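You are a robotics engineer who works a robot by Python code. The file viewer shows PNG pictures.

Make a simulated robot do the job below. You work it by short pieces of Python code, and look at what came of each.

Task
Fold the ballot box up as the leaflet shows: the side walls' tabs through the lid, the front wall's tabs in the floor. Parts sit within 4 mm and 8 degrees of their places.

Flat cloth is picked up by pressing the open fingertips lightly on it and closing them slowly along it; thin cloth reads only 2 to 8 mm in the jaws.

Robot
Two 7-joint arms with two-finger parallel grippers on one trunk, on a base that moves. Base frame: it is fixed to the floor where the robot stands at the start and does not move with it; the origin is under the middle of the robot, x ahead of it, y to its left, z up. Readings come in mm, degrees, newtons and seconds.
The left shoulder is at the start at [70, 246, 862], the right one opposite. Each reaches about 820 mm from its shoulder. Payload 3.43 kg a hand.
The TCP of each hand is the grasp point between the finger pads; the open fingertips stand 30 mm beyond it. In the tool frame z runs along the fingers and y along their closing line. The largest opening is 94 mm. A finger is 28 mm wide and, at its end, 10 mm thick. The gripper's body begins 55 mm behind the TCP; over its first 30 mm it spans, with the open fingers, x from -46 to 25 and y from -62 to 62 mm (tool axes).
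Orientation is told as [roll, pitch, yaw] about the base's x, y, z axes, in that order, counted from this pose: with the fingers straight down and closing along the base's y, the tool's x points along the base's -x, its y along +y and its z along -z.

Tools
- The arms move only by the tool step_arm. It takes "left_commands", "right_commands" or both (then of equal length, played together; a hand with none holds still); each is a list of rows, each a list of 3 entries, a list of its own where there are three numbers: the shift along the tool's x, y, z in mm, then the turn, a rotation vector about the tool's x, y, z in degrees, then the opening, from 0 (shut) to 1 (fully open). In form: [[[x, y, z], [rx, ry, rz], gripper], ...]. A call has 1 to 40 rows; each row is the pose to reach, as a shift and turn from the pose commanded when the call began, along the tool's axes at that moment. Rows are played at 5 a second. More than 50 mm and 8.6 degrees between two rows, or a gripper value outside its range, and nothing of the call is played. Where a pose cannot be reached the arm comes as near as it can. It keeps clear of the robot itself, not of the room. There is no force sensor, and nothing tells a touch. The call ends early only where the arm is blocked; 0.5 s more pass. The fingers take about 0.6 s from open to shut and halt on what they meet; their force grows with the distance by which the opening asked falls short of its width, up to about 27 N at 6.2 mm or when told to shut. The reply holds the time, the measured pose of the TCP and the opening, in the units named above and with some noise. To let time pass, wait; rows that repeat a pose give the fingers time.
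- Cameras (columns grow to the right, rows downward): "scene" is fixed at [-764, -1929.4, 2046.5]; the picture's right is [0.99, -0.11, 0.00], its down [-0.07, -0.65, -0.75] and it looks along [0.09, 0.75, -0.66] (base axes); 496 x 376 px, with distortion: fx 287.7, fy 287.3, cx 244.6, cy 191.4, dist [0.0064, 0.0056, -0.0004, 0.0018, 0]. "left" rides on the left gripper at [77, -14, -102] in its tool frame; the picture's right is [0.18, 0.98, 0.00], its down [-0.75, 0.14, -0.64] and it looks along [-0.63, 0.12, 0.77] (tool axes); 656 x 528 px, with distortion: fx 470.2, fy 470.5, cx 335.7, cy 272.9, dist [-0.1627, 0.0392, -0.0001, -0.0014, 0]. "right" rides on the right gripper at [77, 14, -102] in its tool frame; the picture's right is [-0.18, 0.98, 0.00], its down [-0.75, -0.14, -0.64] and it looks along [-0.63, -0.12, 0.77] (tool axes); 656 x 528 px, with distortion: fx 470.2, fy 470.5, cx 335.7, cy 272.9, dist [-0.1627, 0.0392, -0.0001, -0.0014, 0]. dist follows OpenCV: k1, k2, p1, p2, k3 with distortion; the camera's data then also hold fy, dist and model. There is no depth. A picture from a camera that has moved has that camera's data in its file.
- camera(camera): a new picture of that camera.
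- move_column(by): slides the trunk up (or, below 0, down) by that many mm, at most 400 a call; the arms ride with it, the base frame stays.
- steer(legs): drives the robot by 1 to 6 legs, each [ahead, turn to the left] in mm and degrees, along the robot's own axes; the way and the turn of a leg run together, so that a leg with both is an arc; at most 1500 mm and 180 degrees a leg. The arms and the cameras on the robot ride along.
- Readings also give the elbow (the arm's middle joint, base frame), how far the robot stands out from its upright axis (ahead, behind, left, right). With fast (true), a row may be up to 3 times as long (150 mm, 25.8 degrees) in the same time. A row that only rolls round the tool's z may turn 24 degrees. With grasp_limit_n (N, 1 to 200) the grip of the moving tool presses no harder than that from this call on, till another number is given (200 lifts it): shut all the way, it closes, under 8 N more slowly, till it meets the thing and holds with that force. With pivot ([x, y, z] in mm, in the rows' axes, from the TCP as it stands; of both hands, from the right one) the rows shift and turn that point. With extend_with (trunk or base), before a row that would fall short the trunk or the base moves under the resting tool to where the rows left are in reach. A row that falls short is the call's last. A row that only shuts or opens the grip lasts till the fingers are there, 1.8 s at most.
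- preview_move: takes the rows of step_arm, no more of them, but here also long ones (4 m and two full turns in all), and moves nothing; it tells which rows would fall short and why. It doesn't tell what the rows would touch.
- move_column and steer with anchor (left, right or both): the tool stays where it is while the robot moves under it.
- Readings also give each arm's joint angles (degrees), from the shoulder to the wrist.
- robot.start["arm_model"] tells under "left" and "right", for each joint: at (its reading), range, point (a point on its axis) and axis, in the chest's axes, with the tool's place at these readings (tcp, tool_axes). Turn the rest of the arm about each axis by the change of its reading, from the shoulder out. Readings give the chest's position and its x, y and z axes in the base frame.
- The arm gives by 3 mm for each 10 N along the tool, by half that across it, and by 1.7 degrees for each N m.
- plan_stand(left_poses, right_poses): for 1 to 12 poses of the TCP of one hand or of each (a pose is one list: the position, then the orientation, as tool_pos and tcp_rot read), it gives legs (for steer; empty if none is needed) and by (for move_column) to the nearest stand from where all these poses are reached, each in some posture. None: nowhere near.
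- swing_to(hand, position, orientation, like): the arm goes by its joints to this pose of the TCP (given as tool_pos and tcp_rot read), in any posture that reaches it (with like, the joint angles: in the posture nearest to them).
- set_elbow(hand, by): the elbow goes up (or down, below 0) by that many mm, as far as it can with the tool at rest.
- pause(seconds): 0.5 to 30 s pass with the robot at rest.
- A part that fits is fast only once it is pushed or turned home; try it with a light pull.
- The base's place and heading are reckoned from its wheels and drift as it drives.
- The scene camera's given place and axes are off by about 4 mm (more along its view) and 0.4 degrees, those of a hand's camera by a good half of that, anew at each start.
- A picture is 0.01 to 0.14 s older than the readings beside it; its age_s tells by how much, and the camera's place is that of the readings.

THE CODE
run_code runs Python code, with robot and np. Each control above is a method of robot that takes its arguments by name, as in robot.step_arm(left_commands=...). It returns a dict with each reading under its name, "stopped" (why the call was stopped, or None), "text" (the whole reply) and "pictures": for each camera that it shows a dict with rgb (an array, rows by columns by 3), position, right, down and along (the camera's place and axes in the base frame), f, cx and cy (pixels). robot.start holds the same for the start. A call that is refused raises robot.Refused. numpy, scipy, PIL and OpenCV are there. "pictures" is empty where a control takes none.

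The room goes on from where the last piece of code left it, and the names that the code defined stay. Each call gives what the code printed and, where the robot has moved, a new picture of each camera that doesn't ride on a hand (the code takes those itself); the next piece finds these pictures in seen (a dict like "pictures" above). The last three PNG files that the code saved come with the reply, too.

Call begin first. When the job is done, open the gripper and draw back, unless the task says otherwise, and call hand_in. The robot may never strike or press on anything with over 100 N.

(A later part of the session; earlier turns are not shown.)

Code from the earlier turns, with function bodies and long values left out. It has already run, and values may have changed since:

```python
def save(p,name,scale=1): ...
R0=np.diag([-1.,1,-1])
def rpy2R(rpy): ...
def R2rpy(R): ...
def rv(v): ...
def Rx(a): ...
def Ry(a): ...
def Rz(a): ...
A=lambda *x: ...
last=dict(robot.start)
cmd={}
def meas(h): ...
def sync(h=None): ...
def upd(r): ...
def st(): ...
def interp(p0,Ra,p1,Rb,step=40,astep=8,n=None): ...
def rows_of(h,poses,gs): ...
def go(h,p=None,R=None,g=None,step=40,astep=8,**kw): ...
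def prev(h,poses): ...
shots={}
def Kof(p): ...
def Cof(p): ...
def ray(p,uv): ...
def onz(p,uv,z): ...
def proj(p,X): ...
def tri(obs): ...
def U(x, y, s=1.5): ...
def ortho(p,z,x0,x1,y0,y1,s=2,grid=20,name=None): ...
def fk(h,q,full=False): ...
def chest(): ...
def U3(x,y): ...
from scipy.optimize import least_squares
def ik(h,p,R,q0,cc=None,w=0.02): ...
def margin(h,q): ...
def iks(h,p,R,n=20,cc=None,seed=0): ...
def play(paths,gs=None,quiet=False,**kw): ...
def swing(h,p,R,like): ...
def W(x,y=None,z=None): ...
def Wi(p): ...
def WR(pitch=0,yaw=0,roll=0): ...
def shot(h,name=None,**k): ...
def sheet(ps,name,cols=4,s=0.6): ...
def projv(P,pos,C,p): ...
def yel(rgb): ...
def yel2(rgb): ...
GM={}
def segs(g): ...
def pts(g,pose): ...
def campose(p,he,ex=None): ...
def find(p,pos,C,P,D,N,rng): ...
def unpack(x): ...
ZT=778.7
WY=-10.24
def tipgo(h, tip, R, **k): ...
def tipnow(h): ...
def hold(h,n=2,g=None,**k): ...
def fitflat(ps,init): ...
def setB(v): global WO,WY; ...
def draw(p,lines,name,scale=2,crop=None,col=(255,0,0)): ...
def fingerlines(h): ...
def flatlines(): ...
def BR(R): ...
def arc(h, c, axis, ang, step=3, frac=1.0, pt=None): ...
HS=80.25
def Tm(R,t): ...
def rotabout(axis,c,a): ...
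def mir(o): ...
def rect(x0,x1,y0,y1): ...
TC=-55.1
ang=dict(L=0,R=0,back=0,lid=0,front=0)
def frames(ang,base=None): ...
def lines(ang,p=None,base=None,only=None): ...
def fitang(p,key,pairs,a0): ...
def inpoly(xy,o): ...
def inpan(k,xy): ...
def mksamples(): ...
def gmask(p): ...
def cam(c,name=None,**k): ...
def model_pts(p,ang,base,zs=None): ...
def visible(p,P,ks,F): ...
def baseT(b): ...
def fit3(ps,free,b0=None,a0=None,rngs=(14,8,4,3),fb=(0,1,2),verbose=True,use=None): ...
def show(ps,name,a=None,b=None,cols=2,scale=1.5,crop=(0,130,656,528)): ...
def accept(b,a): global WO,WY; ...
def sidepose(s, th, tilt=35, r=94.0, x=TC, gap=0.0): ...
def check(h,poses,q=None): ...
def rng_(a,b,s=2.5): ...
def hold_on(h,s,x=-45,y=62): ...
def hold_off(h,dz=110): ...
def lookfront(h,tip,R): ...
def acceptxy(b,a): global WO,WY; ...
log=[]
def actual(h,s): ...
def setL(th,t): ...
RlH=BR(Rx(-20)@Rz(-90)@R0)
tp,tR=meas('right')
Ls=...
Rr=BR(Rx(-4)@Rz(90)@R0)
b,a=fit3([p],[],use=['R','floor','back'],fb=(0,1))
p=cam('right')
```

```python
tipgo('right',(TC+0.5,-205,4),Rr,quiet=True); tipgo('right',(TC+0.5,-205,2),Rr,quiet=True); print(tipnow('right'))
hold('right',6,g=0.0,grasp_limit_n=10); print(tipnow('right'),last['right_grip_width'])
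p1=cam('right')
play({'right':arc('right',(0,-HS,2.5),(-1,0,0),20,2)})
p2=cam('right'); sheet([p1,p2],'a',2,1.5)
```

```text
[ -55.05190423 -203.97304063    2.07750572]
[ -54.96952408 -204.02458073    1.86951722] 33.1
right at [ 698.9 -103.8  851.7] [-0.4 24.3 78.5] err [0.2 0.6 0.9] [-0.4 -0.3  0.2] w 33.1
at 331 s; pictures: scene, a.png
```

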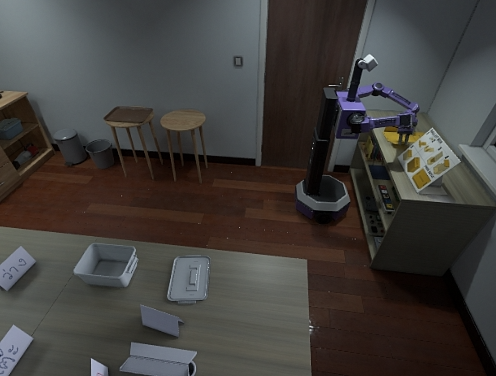

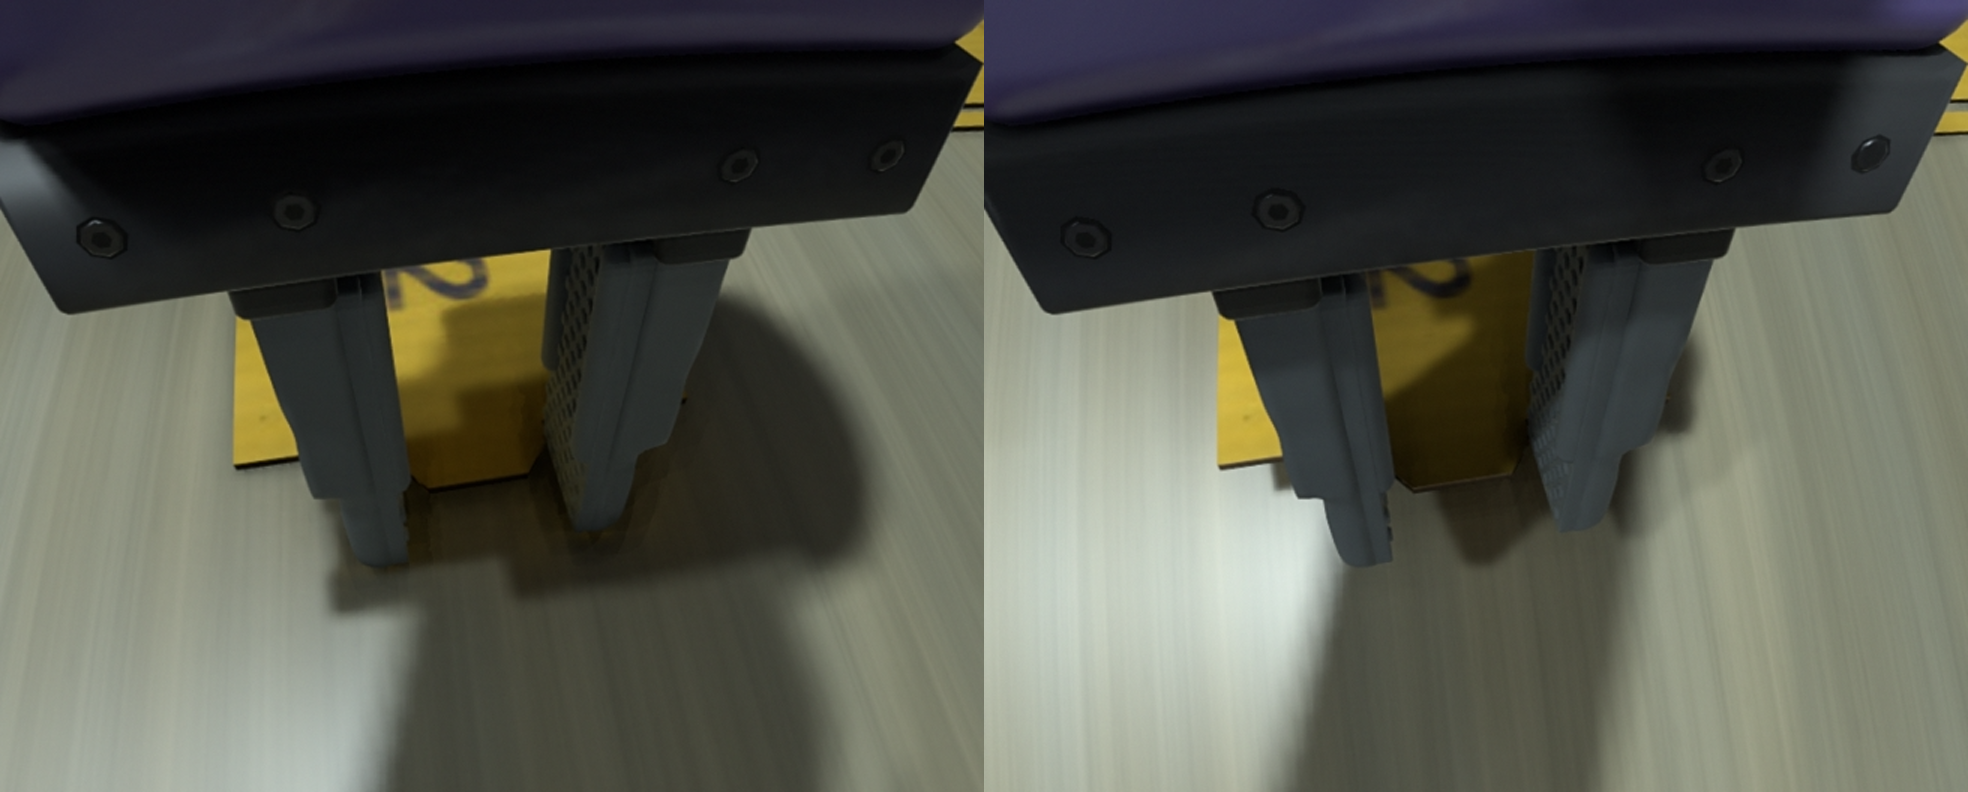

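```python
path=arc('right',(0,-HS,2.5),(-1,0,0),42,2,frac=0.45,pt=(-12,0,30))
print(prev('right',path))
play({'right':path}); upd(robot.pause(seconds=10)); print(last['right_grip_width'])
p1=cam('right'); hold('right',4,g=0.6); 
tipgo('right',(-70,-160,150),BR(Rx(-10)@Rz(90)@R0),g=1.0,quiet=True)
tipgo('right',(-120,-150,150),WR(-10,20),quiet=True); hold('right')
p=cam('right'); b,a=fit3([p],['R'],a0={**ang,'R':37},rngs=(20,14,8,4,3)); sheet([p1['rgb'][::-1,::-1],draw(p,lines(a,p,baseT(b)),None,1)],'a',2,1.5); st()
```

```text
every row is in reach
right at [711.1 -40.8 912. ] [-0.2 43.1 78.3] err [-0.2  2.1  1.7] [-0.2 -0.1 -0. ] w 33.1
33.1
right at [690.1 -67.9 957.9] [-0.5 10.  78.4] err [ 0.3  3.4 -0.3] [-0.1 -0.5  0. ] w 94.0
base [788.42  66.4  -11.68 778.7    0.     0.  ] {'R': 42.69} {'floor': (71, 0.11), 'R': (82, 0.35), 'back': (28, 0.11), 'lid': (67, 0.1)}
left [865.9  93.  815.7] [ 1.000e-01 -2.020e+01 -1.016e+02] w 56.5 J [100.6, 23.6, 59.4, 62.8, -28.9, -73.1, -44.9] elb [629.2, 361.3, 1087.2]
right [637.2 -56.1 957.9] [ -0.1 -10.3   8.5] w 94.0 J [131.8, 33.0, 64.0, 116.8, -44.2, -82.1, 78.4] elb [421.9, -333.4, 1215.0]
t 352.9 base [227.9, 93.7, -10.9] chest [226.6, 91.9, 1052.5] stopped None
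at 353 s; pictures: scene, a.png
```

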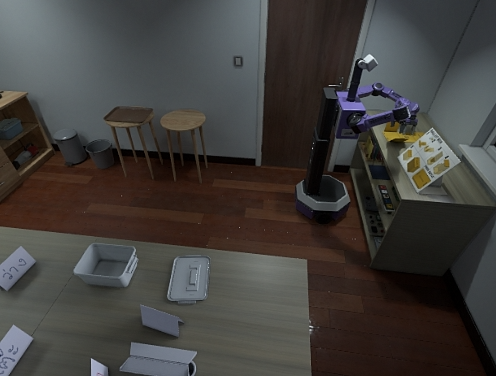

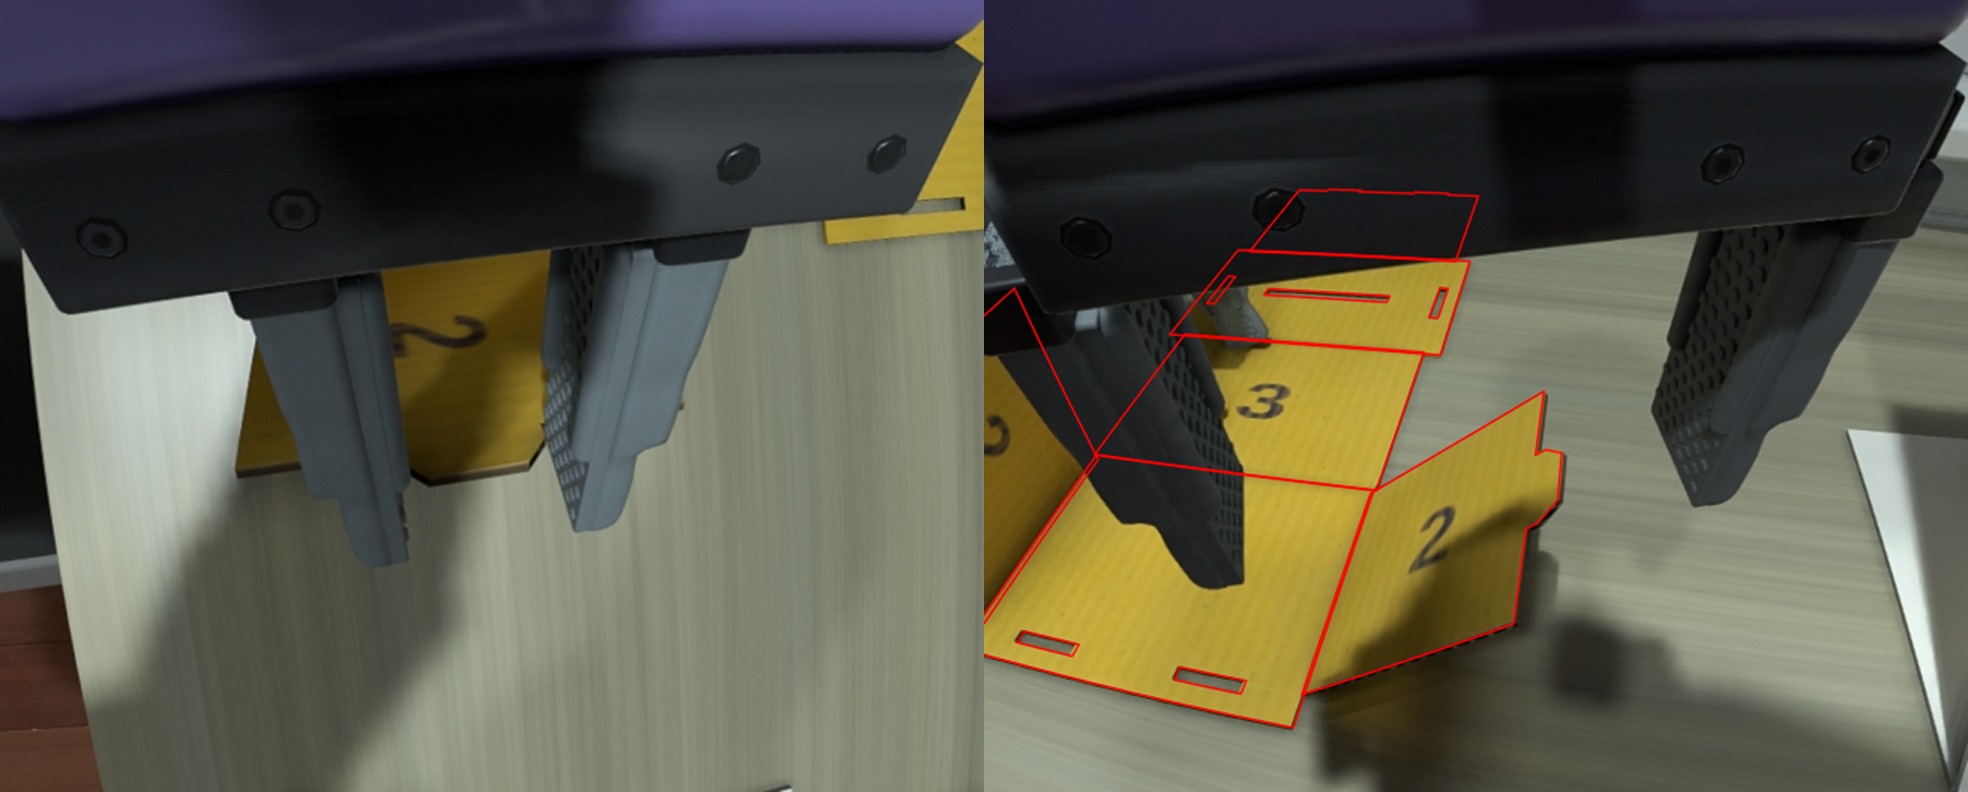

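```python
acceptxy(b,a)
def rpose(th,gap=0): return sidepose(-1,th,tilt=float(np.interp(th,[76,100],[15,35])),gap=gap)
p0,R=rpose(42.7)
go('right',p0+Rz(WY)@A(0,-12,90),R,g=0.55,quiet=True)
go('right',p0+Rz(WY)@A(0,-14,0),R,step=20,quiet=True)
go('right',p0+Rz(WY)@A(0,-2,0),R,step=6,quiet=True)
play({'right':[rpose(t,-2) for t in rng_(42.7,70)]},quiet=True)
p1=cam('right')
VR2=((-110,-5,175),WR(-10,-25))
def setR(th,t,th0):
    play({'right':[rpose(x) for x in rng_(th0,th-6,3)+rng_(th-6,th,1.5)]},quiet=True); upd(robot.pause(seconds=t)); act=actual('right',-1)
    play({'right':[rpose(x) for x in rng_(th,76,3)]},quiet=True)
    go('right',cmd['right'][0]+Rz(WY)@A(0,-15,0),quiet=True); go('right',cmd['right'][0]+A(0,0,85),quiet=True)
    p=lookfront('right',*VR2); b,a=fit3([p],['R'],fb=(0,1,2,3,4,5),a0={**ang,'R':min(th-22,90)},rngs=(20,14,8,4,3))
    acceptxy(b,a); log.append((th,t,act,a['R'])); print(np.round(log[-1],2)); return p,b,a
p,b,a=setR(107,12,70); sheet([p1['rgb'][::-1,::-1],draw(p,lines(a,p,baseT(b)),None,1)],'a',2,1.5); st()
```

```text
base [ 7.8831e+02  6.7240e+01 -1.1740e+01  7.8061e+02  4.0000e-02  1.7000e-01] {'R': 81.78} {'floor': (21, 0.12), 'L': (32, 0.21), 'R': (69, 0.18), 'back': (44, 0.04), 'lid': (70, 0.09), 'front': (8, 0.06)}
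[107.    12.   108.12  81.78]
left [865.9  93.  815.7] [ 1.000e-01 -2.020e+01 -1.015e+02] w 56.5 J [100.2, 23.8, 60.2, 62.8, -29.6, -73.4, -44.4] elb [631.2, 359.9, 1084.8]
right [675.5  87.9 981.3] [  0.1 -10.3 -36.7] w 93.6 J [140.6, -5.8, 58.6, 86.5, -19.4, -82.9, 119.2] elb [452.4, -144.6, 1265.1]
t 384.5 base [227.9, 93.7, -10.9] chest [226.8, 92.3, 1052.0] stopped None
at 385 s; pictures: scene, a.png
```

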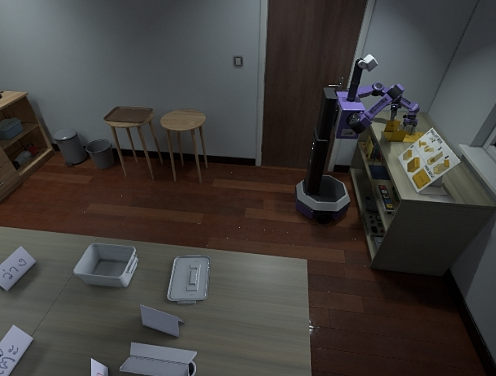

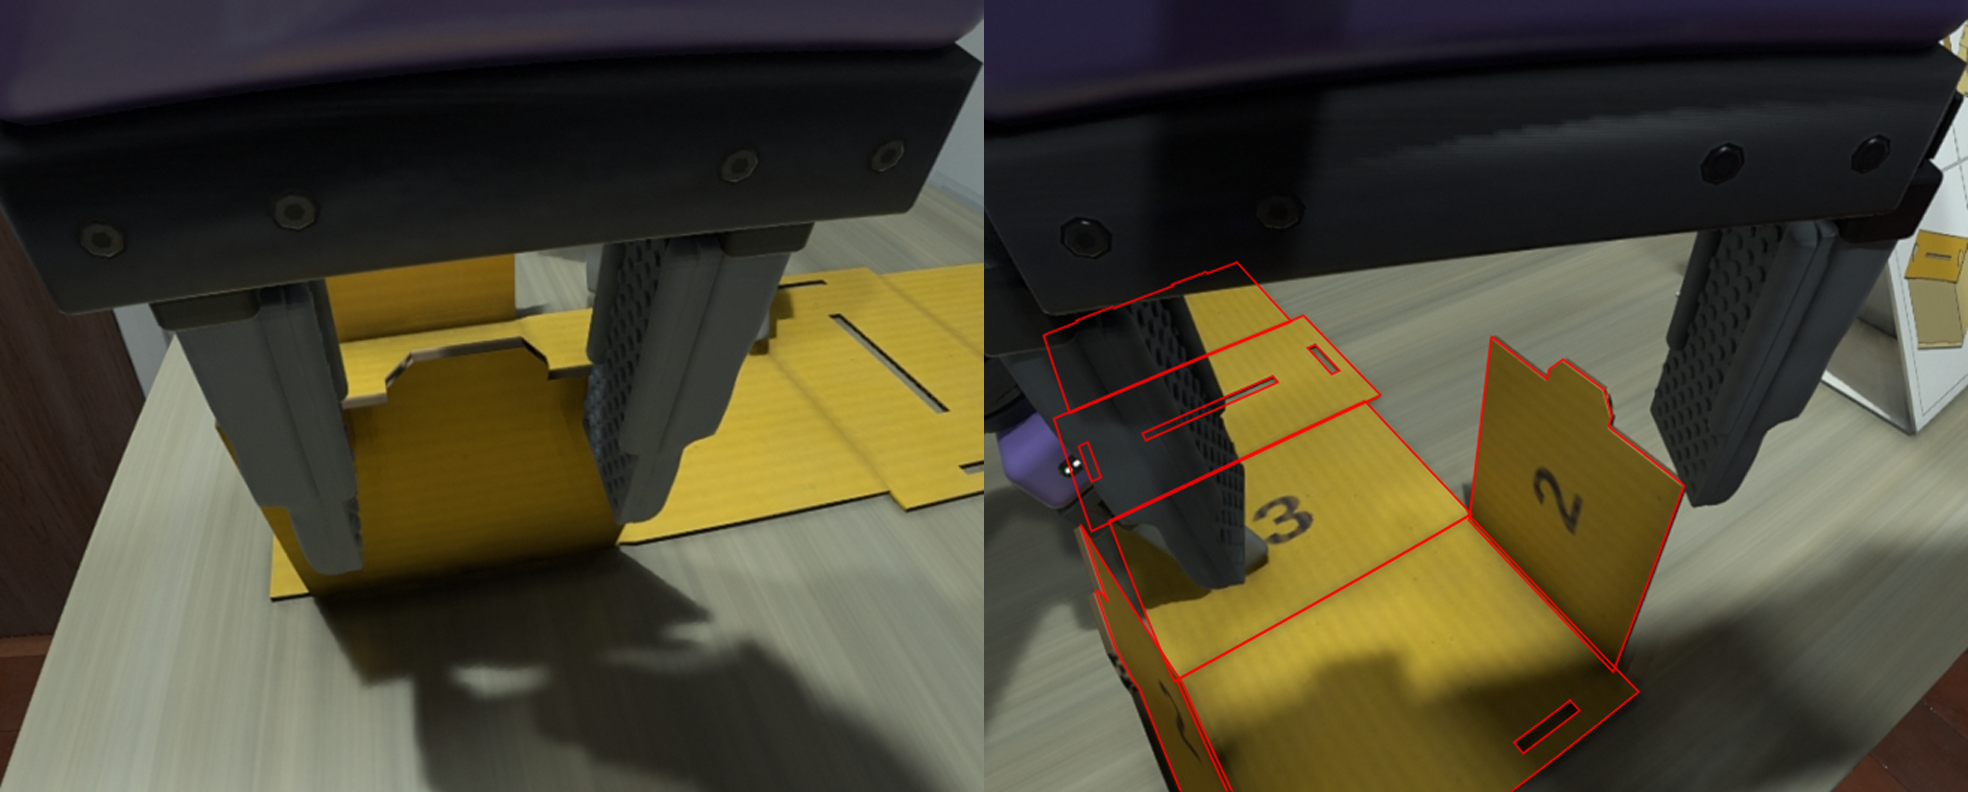

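```python
def approachR():
    p0,R=rpose(76); p0=p0+Rz(WY)@A(0,-12,0)
    go('right',p0+A(0,0,85),R,g=0.55,quiet=True); go('right',p0,R,step=25,quiet=True); go('right',*rpose(76),step=6,quiet=True)
approachR(); p,b,a=setR(112,12,76)
```

```text
right at [706.1 -56.1 896.7] [ -0.4 -15.1  78.6] err [ 0.4  3.5 -0.7] [ 0.  -0.4  0.2] w 51.8
base [ 7.8717e+02  6.7210e+01 -1.1850e+01  7.7972e+02  6.0000e-02  7.0000e-02] {'R': 87.04} {'floor': (19, 0.16), 'L': (33, 0.21), 'R': (76, 0.23), 'back': (43, 0.06), 'lid': (72, 0.13), 'front': (8, 0.04)}
[112.    12.   112.54  87.04]
at 414 s; pictures: scene
```

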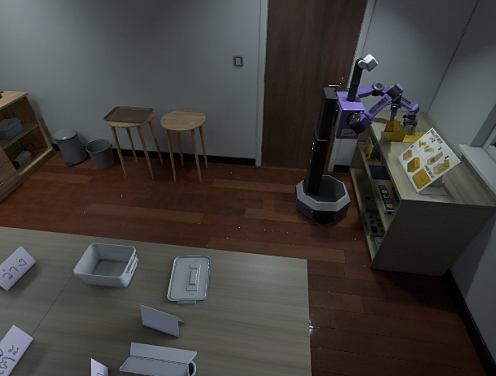

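```python
approachR(); p,b,a=setR(114.3,12,76); show([p],'a',a,b,scale=2)
```

```text
base [ 7.8878e+02  6.8420e+01 -1.1670e+01  7.7917e+02  3.0000e-02  1.5000e-01] {'R': 89.27} {'floor': (18, 0.14), 'L': (35, 0.28), 'R': (63, 0.31), 'back': (45, 0.08), 'lid': (70, 0.05), 'front': (9, 0.03)}
[114.3   12.   115.15  89.27]
at 444 s; pictures: scene, a.png
```

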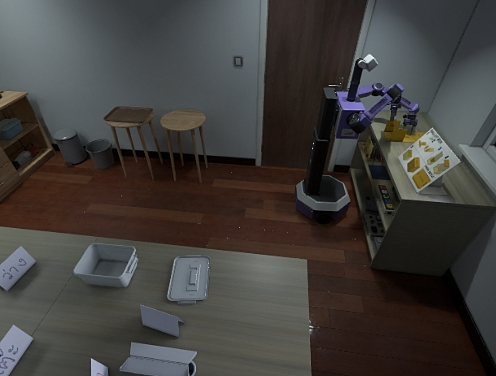

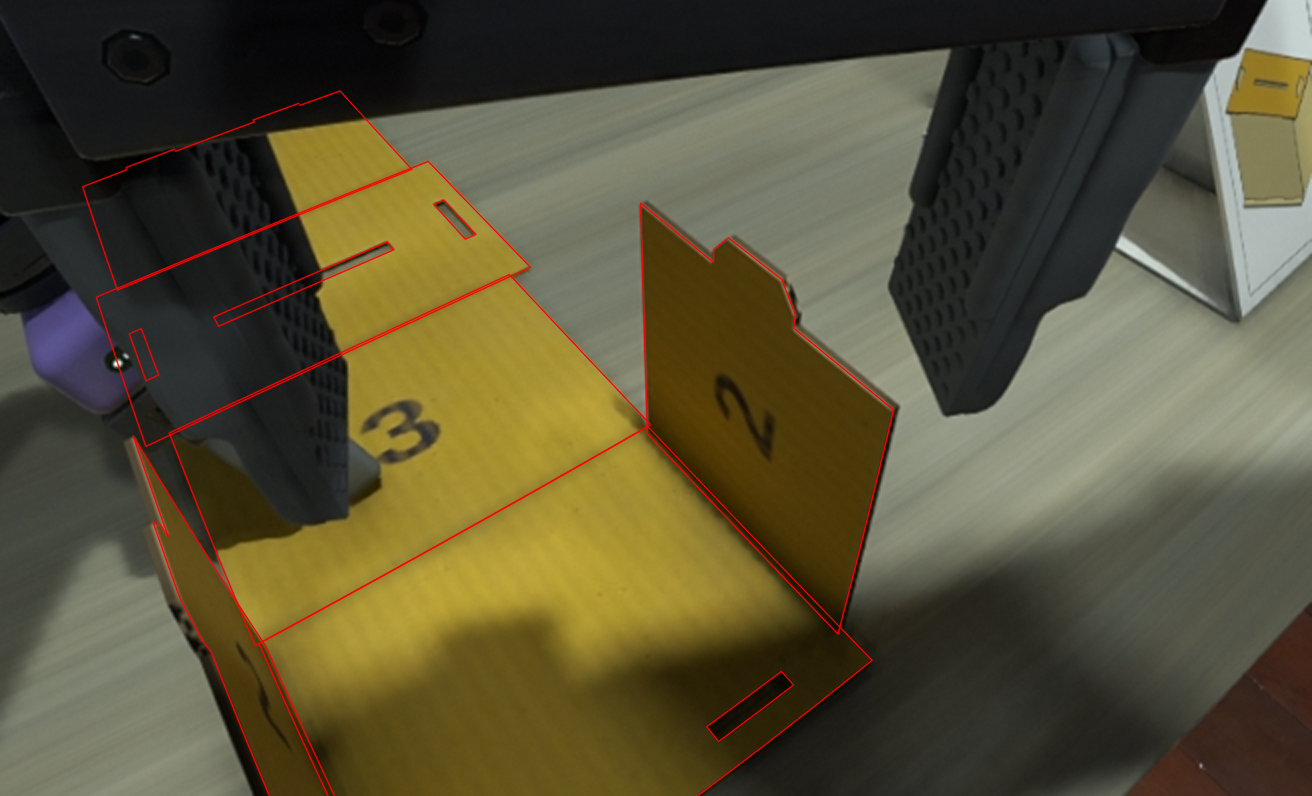

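```python
tipgo('right',(-110,-120,190),WR(-10,10),quiet=True)
hold_off('left',160); tipgo('left',(0,200,200),WR(0,-60),g=1.0,quiet=True)
views=[]
for tip,R in [((-70,-30,200),WR(0,5)),((-60,-120,200),WR(0,35)),((-20,-10,230),WR(15,0)),((-50,-190,190),BR(Rx(8)@Rz(75)@R0)),((-110,10,175),WR(-10,-20))]:
    tipgo('right',tip,R,g=1.0,quiet=True); hold('right'); views.append(cam('right'))
tipgo('right',(-90,-190,200),WR(0,30),quiet=True)
for tip,R in [((-50,190,190),BR(Rx(-8)@Rz(-75)@R0)),((-60,120,200),WR(0,-35)),((-70,30,200),WR(0,-5)),((-20,10,230),WR(15,0)),((-90,-10,185),WR(-8,20))]:
    tipgo('left',tip,R,g=1.0,quiet=True); hold('left'); views.append(cam('left'))
fits=[fit3([p],['L','R'],fb=(0,1,2,3,4,5),rngs=(8,4,3)) for p in views]
sheet([draw(p,lines(a,p,baseT(b)),None,1,(0,130,656,528)) for p,(b,a) in zip(views,fits)],'a',3,1)
```

```text
right at [ 769.4   57.3 1034.8] [ 0.  14.1 -9.3] err [-5.4 -3.8 -2.9] [-0.2 -0.9  2.4] w 93.9
!! ['right hand out of reach, approached as far as the arm can: row 5 (row 5: joint 2 at its end (1 is at the shoulder); short by 8.0 mm and 2.0 degrees)']
base [ 7.8808e+02  6.7030e+01 -1.1700e+01  7.7856e+02  1.9000e-01 -5.0000e-02] {'L': 89.38, 'R': 89.64} {'L': (25, 0.14), 'R': (69, 0.23), 'back': (31, 0.1), 'lid': (143, 0.1), 'front': (1, 0.14)}
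base [ 7.8935e+02  6.6750e+01 -1.1700e+01  7.7900e+02 -1.6000e-01 -1.5000e-01] {'L': 90.93, 'R': 89.6} {'floor': (71, 0.11), 'L': (18, 0.06), 'R': (28, 0.08), 'back': (45, 0.1), 'lid': (110, 0.07), 'front': (9, 0.07)}
base [ 7.8850e+02  6.7950e+01 -1.1530e+01  7.7842e+02  2.7000e-01 -1.8000e-01] {'L': 89.28, 'R': 89.69} {'floor': (5, 0.45), 'L': (18, 0.11), 'R': (63, 0.19), 'back': (33, 0.12), 'lid': (122, 0.1)}
base [ 7.8890e+02  6.7000e+01 -1.1670e+01  7.7957e+02 -2.0000e-01  7.0000e-02] {'L': 86.88, 'R': 89.33} {'floor': (7, 0.12), 'L': (13, 0.16), 'R': (20, 0.07), 'back': (55, 0.09), 'lid': (73, 0.09), 'front': (11, 0.13)}
base [ 7.8836e+02  6.7150e+01 -1.1760e+01  7.7993e+02  4.4000e-01  1.6000e-01] {'L': 89.9, 'R': 89.58} {'floor': (24, 0.14), 'R': (68, 0.26), 'back': (28, 0.06), 'lid': (90, 0.08), 'front': (7, 0.04)}
base [ 7.8933e+02  6.9090e+01 -1.1730e+01  7.8076e+02  1.0000e-02  1.5000e-01] {'L': 89.59, 'R': 81.78} {'floor': (8, 0.19), 'L': (14, 0.07), 'R': (8, 0.22), 'back': (54, 0.13), 'lid': (31, 0.08), 'front': (1, 0.24)}
base [ 7.8988e+02  6.7300e+01 -1.1690e+01  7.7956e+02 -1.4000e-01 -1.8000e-01] {'L': 90.12, 'R': 93.27} {'floor': (68, 0.1), 'L': (28, 0.12), 'R': (21, 0.11), 'back': (46, 0.09), 'lid': (83, 0.09), 'front': (2, 0.13)}
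base [ 7.8997e+02  6.7610e+01 -1.1840e+01  7.7868e+02 -2.4000e-01 -0.0000e+00] {'L': 90.09, 'R': 89.11} {'L': (68, 0.1), 'R': (14, 0.33), 'back': (30, 0.09), 'lid': (127, 0.12)}
base [ 7.8805e+02  6.7780e+01 -1.1820e+01  7.7905e+02 -1.6000e-01 -8.0000e-02] {'L': 89.93, 'R': 89.17} {'floor': (8, 0.1), 'L': (70, 0.14), 'R': (16, 0.21), 'back': (32, 0.05), 'lid': (42, 0.09)}
base [ 7.8911e+02  6.7490e+01 -1.1680e+01  7.7986e+02 -4.8000e-01 -9.0000e-02] {'L': 90.22, 'R': 88.88} {'floor': (31, 0.07), 'L': (67, 0.15), 'R': (6, 0.54), 'back': (32, 0.03), 'lid': (89, 0.07)}
at 475 s; pictures: scene, a.png
```

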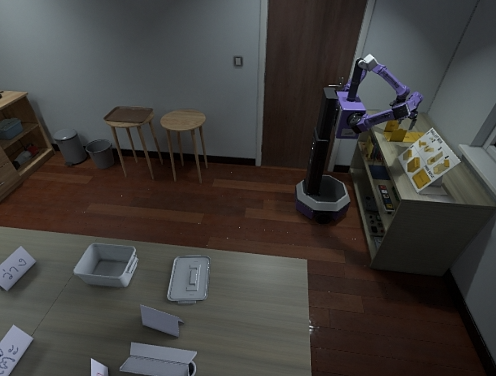

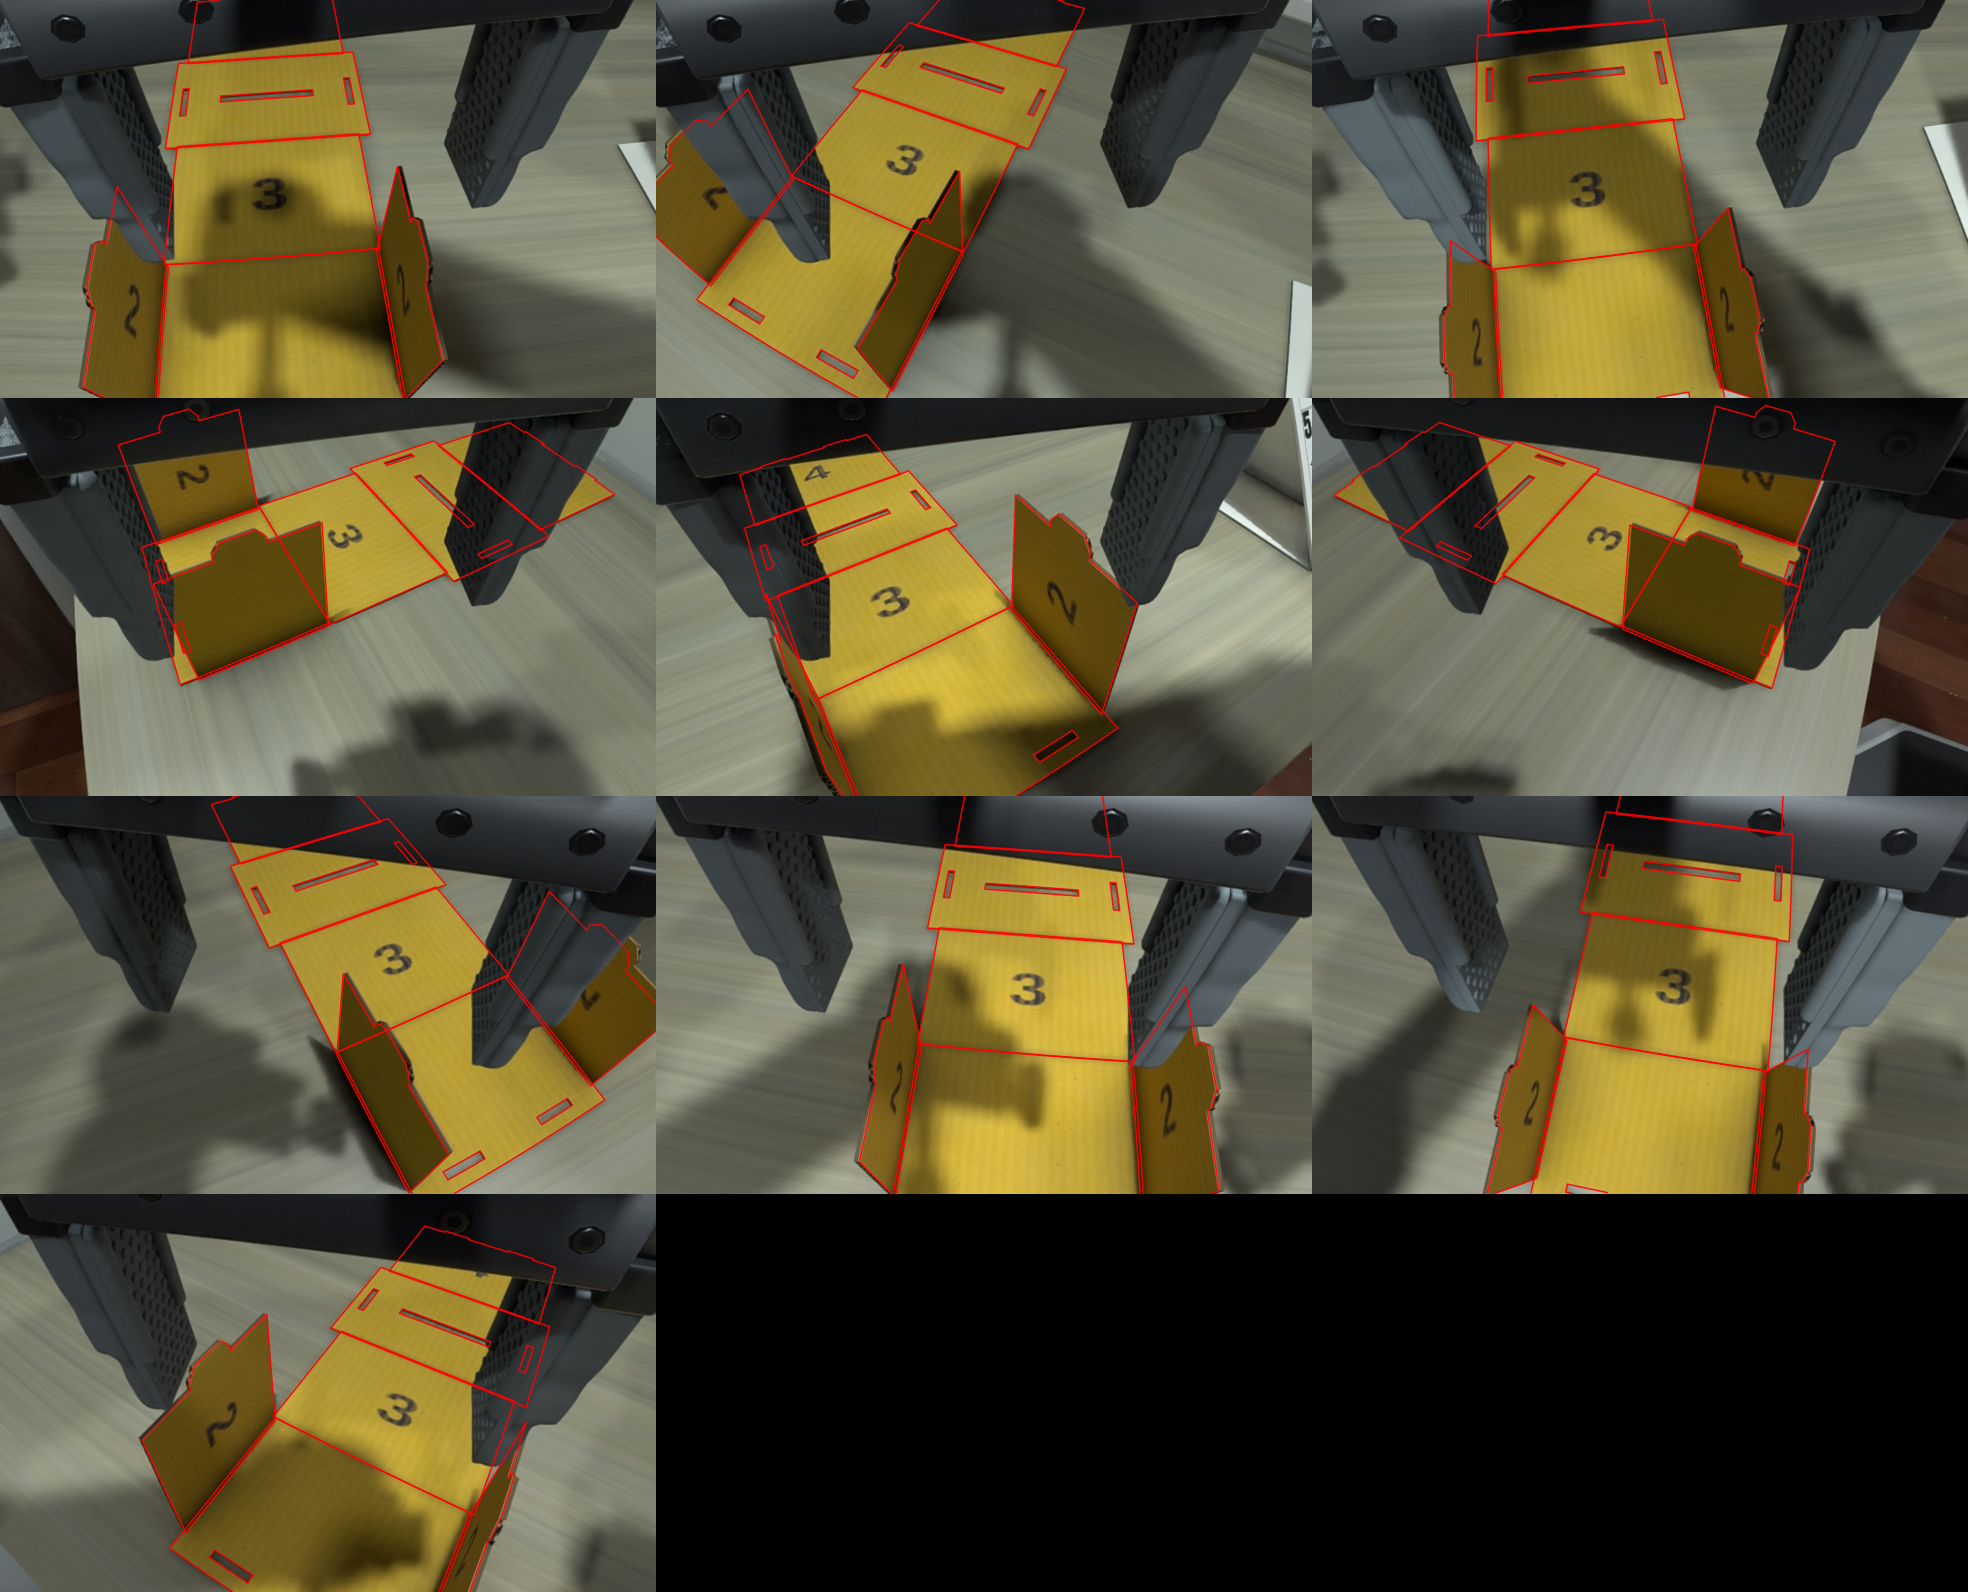

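```python
def joint(views,bs,a0,free,rng=3,extra=True):
    obs=[]
    for p,b in zip(views,bs):
        P,D,N,ks,zo,F=model_pts(p,a0,baseT(b)); sv=GM[p['hand']]; GM[p['hand']]=gmask(p)
        ok,q,n=find(p,p['position'],Cof(p),P,D,N,rng); GM[p['hand']]=sv; ok&=visible(p,P,ks,F); obs.append((ok,q,n,zo,ks))
    nf=len(free); x0=np.concatenate([[a0[k] for k in free],[0,0,0]]+list(bs))
    def res(x):
        aa=dict(a0); aa.update(zip(free,x[:nf])); r=[]
        for i,(p,(ok,q,n,zo,ks)) in enumerate(zip(views,obs)):
            P,D,N,_,_,F=model_pts(p,aa,baseT(x[nf+3+6*i:nf+9+6*i]),zo)
            for k,s in (('L',1),('R',-1)):
                m=ks==k; P[m]+=F[k][:3,1]*s*x[nf]+F[k][:3,2]*x[nf+1]*(1 if zo[k] else -1)
            P+=N*x[nf+2]
            r.append(((projv(P[ok],p['position'],Cof(p),p)-q[ok])*n[ok]).sum(1))
        return np.concatenate(r+[(x-x0)*0.1])
    s=least_squares(res,x0,loss='cauchy',f_scale=0.4,max_nfev=15); x=s.x
    print(dict(zip(free,np.round(x[:nf],2))),'radial,thick,grow',np.round(x[nf:nf+3],2),np.median(np.abs(s.fun)))
    return [x[nf+3+6*i:nf+9+6*i] for i in range(len(views))],{**a0,**dict(zip(free,map(float,x[:nf])))}
bs,aj=joint(views,[f[0] for f in fits],{**ang,'L':90.,'R':89.5},['L','R'])
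bs,aj=joint(views,bs,aj,['L','R']); print(np.round(np.mean(bs,0),2))
```

```text
{'L': np.float64(89.99), 'R': np.float64(89.53)} radial,thick,grow [-0.43 -0.37 -0.07] 0.09906635760247014
{'L': np.float64(89.95), 'R': np.float64(89.53)} radial,thick,grow [-0.43 -0.42 -0.07] 0.09785966621460165
[ 7.8885e+02  6.7540e+01 -1.1720e+01  7.7959e+02 -5.0000e-02  1.0000e-02]
at 475 s; pictures: none, as the robot has not moved
```

```python
acceptxy(np.mean(bs,0),aj)
RlH=BR(Rx(-20)@Rz(-90)@R0)
tipgo('left',(40,60,200),RlH,g=0.6,quiet=True); tipgo('left',(70,30,160),RlH,quiet=True); tipgo('left',(70,30,20),RlH,step=25,quiet=True); tipgo('left',(70,30,6.5),RlH,step=5,quiet=True)
def nudgeR(th,n):
    approachR()
    play({'right':[rpose(x) for x in rng_(76,110,3)]},quiet=True); e=actual('right',-1)-110; print('e',e)
    play({'right':[rpose(x) for x in [113,th-1]+[th]*n+[113,110]+rng_(110,76,3)]},quiet=True)
    go('right',cmd['right'][0]+Rz(WY)@A(0,-15,0),quiet=True); go('right',cmd['right'][0]+A(0,0,85),quiet=True)
    p=lookfront('right',*VR2); b,a=fit3([p],['R'],fb=(0,1,2,3,4,5),rngs=(8,4,3)); return p,b,a
p,b,a=nudgeR(116.3,3)
```

```text
left at [867.5  93.5 816.1] [ 1.000e-01 -2.010e+01 -1.021e+02] err [1.9 0.8 2.7] [-0.1 -0.1 -0.3] w 55.8
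e -0.7908753551939185
base [ 7.8907e+02  6.8020e+01 -1.1700e+01  7.7977e+02 -1.0000e-02  8.0000e-02] {'R': 89.24} {'floor': (16, 0.14), 'L': (34, 0.29), 'R': (60, 0.34), 'back': (45, 0.06), 'lid': (70, 0.13), 'front': (9, 0.04)}
at 501 s; pictures: scene
```

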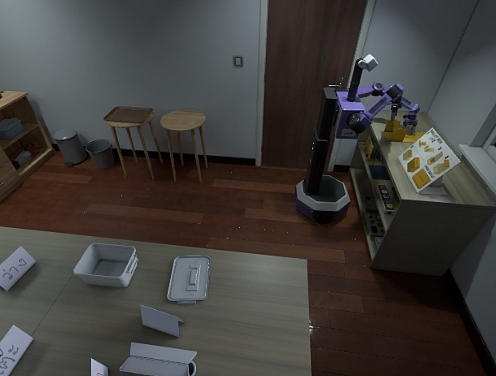

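```python
def nudgeR(th,n):
    approachR()
    play({'right':[rpose(x) for x in rng_(76,110,3)]},quiet=True); hold('right',2); e=actual('right',-1)-110; print('e',e); th=th-0.7*e
    play({'right':[rpose(x) for x in [113,th-1]+[th]*n+[113,110]+rng_(110,76,3)]},quiet=True)
    go('right',cmd['right'][0]+Rz(WY)@A(0,-15,0),quiet=True); go('right',cmd['right'][0]+A(0,0,85),quiet=True)
    p=lookfront('right',*VR2); b,a=fit3([p],['R'],fb=(0,1,2,3,4,5),rngs=(8,4,3)); return p,b,a
p,b,a=nudgeR(117.3,4)
```

```text
e 0.37072155764107606
right at [707.8 -61.6 980.7] [ -0.4 -15.3  78.3] err [ 1.5 -2.3 -1.7] [ 0.2 -0.4 -0.1] w 51.8
base [ 7.8906e+02  6.8080e+01 -1.1700e+01  7.7971e+02 -2.0000e-02  8.0000e-02] {'R': 89.55} {'floor': (17, 0.07), 'L': (37, 0.24), 'R': (63, 0.3), 'back': (46, 0.08), 'lid': (70, 0.14), 'front': (10, 0.06)}
at 520 s; pictures: scene
```

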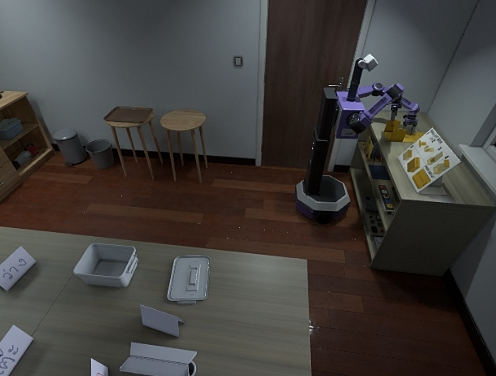

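```python
ang['R']=89.82
hold_off('left',160); tipgo('left',(20,220,200),WR(0,-45),g=0.0,quiet=True)
Rg=WR(-20,0)
def tp_(tip,R): return (W(tip)-R@A(0,0,30),R)
pg=tp_((-58,HS,88),Rg)
def rotpose(pose,c,axis,a):
    c=W(c); M=rv(Rz(WY)@A(axis)*a); return (c+M@(pose[0]-c),M@pose[1])
check('right',[tp_((-80,HS,150),Rg),pg,rotpose(pg,(0,-81.5,0),(1,0,0),15)])
RL3=BR(Rx(-55)@R0)
CP=A(14,-10,30-32.)   # contact point on the closed fingers (tool frame): near side, upper back face
print(Wi(W(0,0,0)+RL3@A(0,1,0)),Wi(W(0,0,0)+RL3@A(1,0,0)),Wi(W(0,0,0)+RL3@A(0,0,1)))
def backpose(be,r=85,y=81.7,gap=0):
    t=np.radians(be); c=A(r*np.cos(t)+(1.2+gap)*np.sin(t),y,1.5+r*np.sin(t)-(1.2+gap)*np.cos(t)); return W(c)-RL3@CP,RL3
check('left',[backpose(t) for t in (27,45,70,90)])
for t in (27,45,90): p,R=backpose(t); print(np.round(Wi(p+R@A(0,10,30))),np.round(Wi(p+R@A(0,-10,30))),np.round(Wi(p+R@A(0,62,-55))),np.round(Wi(p+R@A(102,0,-110))))
st()
```

```text
[-90.  80. 178.] [134. -18.  60.  74. -33. -76. 100.] err 0.0 mar 5 elb [ 471.  -89. 1227.]
[-68.  80. 116.] [127. -21.  55.  72. -39. -70.  98.] err 0.0 mar 2 elb [ 490.  -80. 1194.]
[-68.  45. 154.] [132.  -4.  57.  90. -48. -52.  98.] err 0.0 mar 19 elb [ 478. -160. 1233.]
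[ 5.05753216e-14  5.73576436e-01 -8.19152044e-01] [-1.00000000e+00 -7.87960114e-15  0.00000000e+00] [-2.18212095e-14 -8.19152044e-01 -5.73576436e-01]
[90. 86. 30.] [ 90.  29.  58.  46.  16. -81.  10.] err 0.0 mar 44 elb [ 627.  384. 1034.]
[75. 86. 51.] [ 95.  34.  57.  56.  14. -76.  11.] err 0.0 mar 54 elb [ 621.  410. 1057.]
[44. 86. 72.] [101.  41.  55.  70.  10. -70.  11.] err 0.0 mar 64 elb [ 606.  444. 1080.]
[15. 86. 77.] [105.  46.  53.  80.   6. -65.  11.] err 0.0 mar 64 elb [ 591.  469. 1091.]
[90. 67.  4.] [90. 55. 21.] [ 90. 166.  10.] [-12. 176.  93.]
[75. 67. 26.] [75. 55. 42.] [ 75. 166.  32.] [-27. 176. 115.]
[15. 67. 52.] [15. 55. 68.] [ 15. 166.  58.] [-87. 176. 140.]
left [ 854.2  278.4 1007.8] [  0.    0.1 -56.9] w 26.3 J [135.8, 35.5, 40.2, 74.6, -19.0, -101.7, 6.3] elb [554.4, 437.0, 1210.7]
right [676.8  87.  983.1] [  0.3 -10.2 -36.8] w 93.8 J [141.5, -6.1, 57.7, 86.6, -18.5, -82.1, 118.1] elb [448.3, -144.5, 1266.7]
t 524.6 base [227.9, 93.7, -10.9] chest [228.7, 91.7, 1051.6] stopped None
at 525 s; pictures: scene
```

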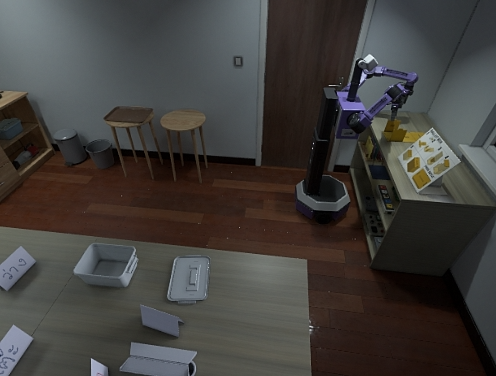

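```python
def backpose(be,r=85,y=81.7,gap=0):
    t=np.radians(be); c=A(r*np.cos(t)+(1.2+gap)*np.sin(t),y,1.5+r*np.sin(t)-(1.2+gap)*np.cos(t))
    R=BR(Ry(-float(np.interp(be,[35,90],[0,30])))@Rx(-55)@R0); return W(c)-R@CP,R
RL3=BR(Rx(-55)@R0)
pL0=backpose(29)
go('left',pL0[0]+Rz(WY)@A(0,70,120),RL3,g=1.0,quiet=True)
go('left',pL0[0]+Rz(WY)@A(0,60,30),RL3,quiet=True); hold('left')
pl_=cam('left'); bl,a=fit3([pl_],[],fb=(0,1,3))
Rg=WR(-20,0)
print(prev('right',[tp_((-85,HS,160),Rg),tp_((-58,HS,88),Rg)]))
tipgo('right',(-85,HS,160),Rg,g=0.45,quiet=True); hold('right')
pr_=cam('right'); br,a=fit3([pr_],[],fb=(0,1))
show([pl_,pr_],'a'); st()
```

```text
left at [904.7 192.8 844.2] [-55.1  -0.1 -11.7] err [-0.8  0.6  3.2] [-0.1 -0.1  0. ] w 93.1
left at [904.8 192.7 844.1] [-55.1   0.  -11.6] err [-0.7  0.5  3.1] [-0.1  0.   0.1] w 93.0
base [787.54  70.21 -11.72 781.41   0.     0.  ] {} {'back': (29, 0.27), 'lid': (144, 0.11), 'front': (30, 0.31)}
every row is in reach
base [787.22  68.11 -11.72 778.7    0.     0.  ] {} {'R': (53, 0.17), 'back': (53, 0.14), 'lid': (74, 0.11), 'front': (58, 0.09)}
left [904.8 192.6 844.1] [-55.1   0.1 -11.6] w 93.0 J [94.5, 31.9, 51.8, 42.7, 24.8, -90.6, 11.7] elb [624.3, 402.4, 1052.9]
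right [712.1 166.4 968.5] [  0.  -20.3 -11.9] w 42.1 J [132.3, -16.4, 63.9, 74.2, -35.7, -80.0, 102.7] elb [476.5, -96.4, 1224.4]
t 533.6 base [227.9, 93.7, -10.9] chest [228.0, 93.4, 1052.3] stopped None
at 534 s; pictures: scene, a.png
```

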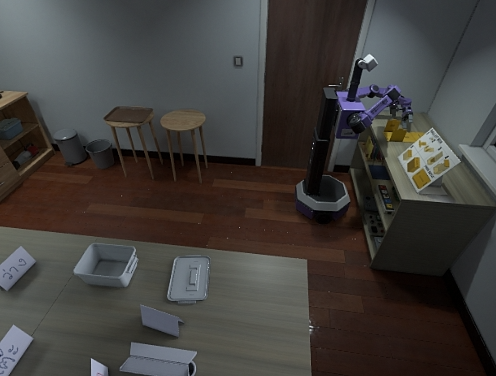

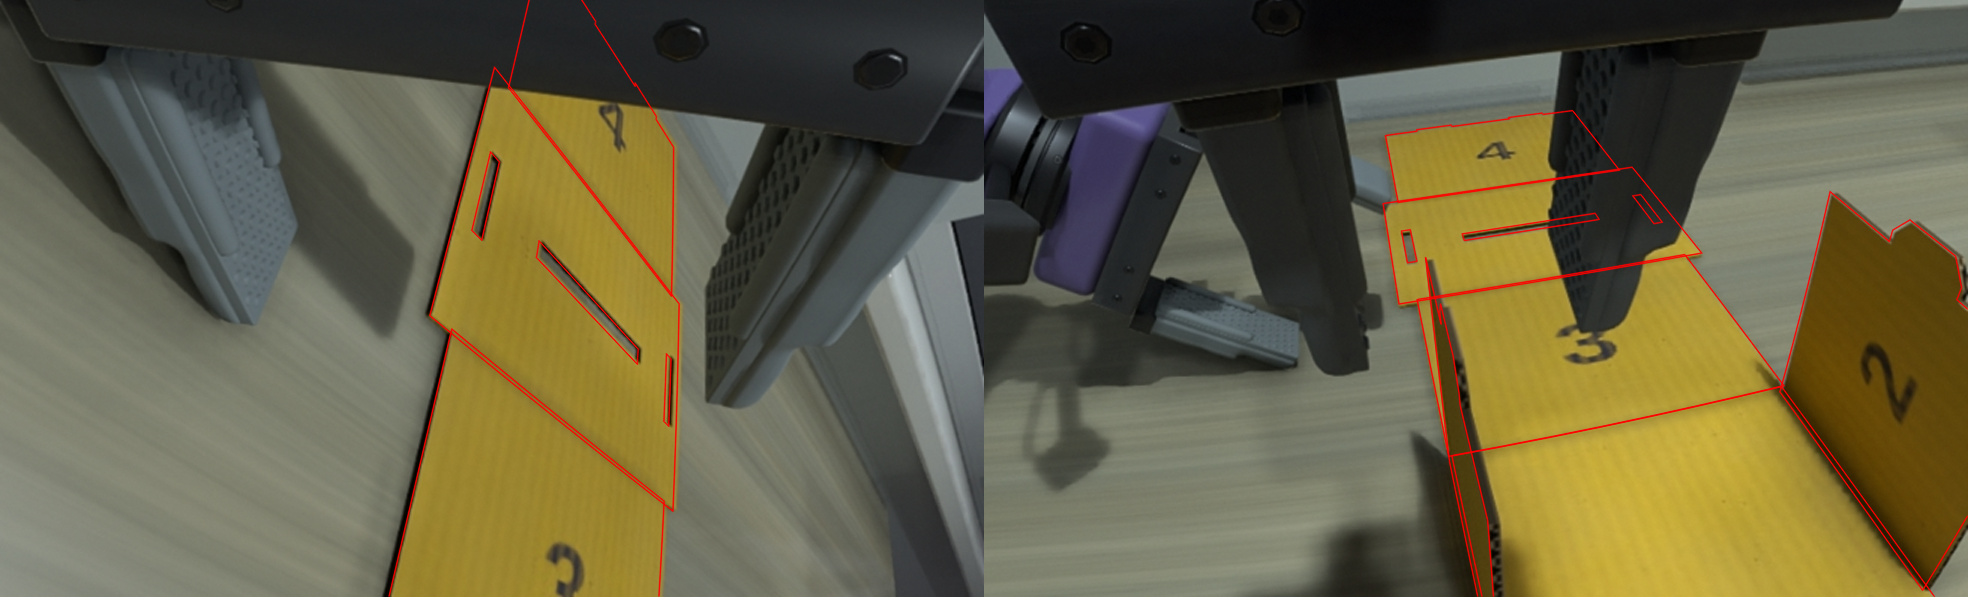

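```python
go('left',cmd['left'][0]+A(0,0,10),quiet=True); hold('left',6,g=0.0,grasp_limit_n=200); print(last['left_grip_width'])
acceptxy(br,ang)
Rg=WR(-20,0)
tipgo('right',(-58,HS,88),Rg,step=15); hold('right',2); print(tipnow('right'))
e=tipnow('right')-A(-58,HS,88); tipgo('right',A(-58,HS,88)-e*A(0,1,0),Rg,quiet=True); print(tipnow('right'))
hold('right',8,g=0.0,grasp_limit_n=12); print(last['right_grip_width'])
pR0=cmd['right']
cam('right','r'); cam('left','l'); st()
```

```text
0.0
right at [739.1 159.9 895.5] [ -0.1 -20.2 -11.8] err [ 2.4 -0.6  0.6] [-0.1 -0.2 -0.1] w 42.1
[-55.51697608  80.11675879  88.7452522 ]
[-55.4966696   80.01884226  88.7452522 ]
6.6
left [906.8 193.2 850.3] [-55.2   0.2 -11.6] w 0.0 J [95.3, 32.1, 51.7, 43.2, 24.9, -91.0, 12.5] elb [620.3, 404.6, 1058.1]
right [738.9 160.1 895.8] [ -0.1 -20.1 -11.8] w 6.6 J [123.7, -19.3, 58.3, 71.4, -43.2, -72.9, 101.4] elb [496.9, -89.8, 1185.9]
t 543.4 base [227.9, 93.7, -10.9] chest [227.0, 92.0, 1052.7] stopped None
at 543 s; pictures: scene, r.png, l.png
```

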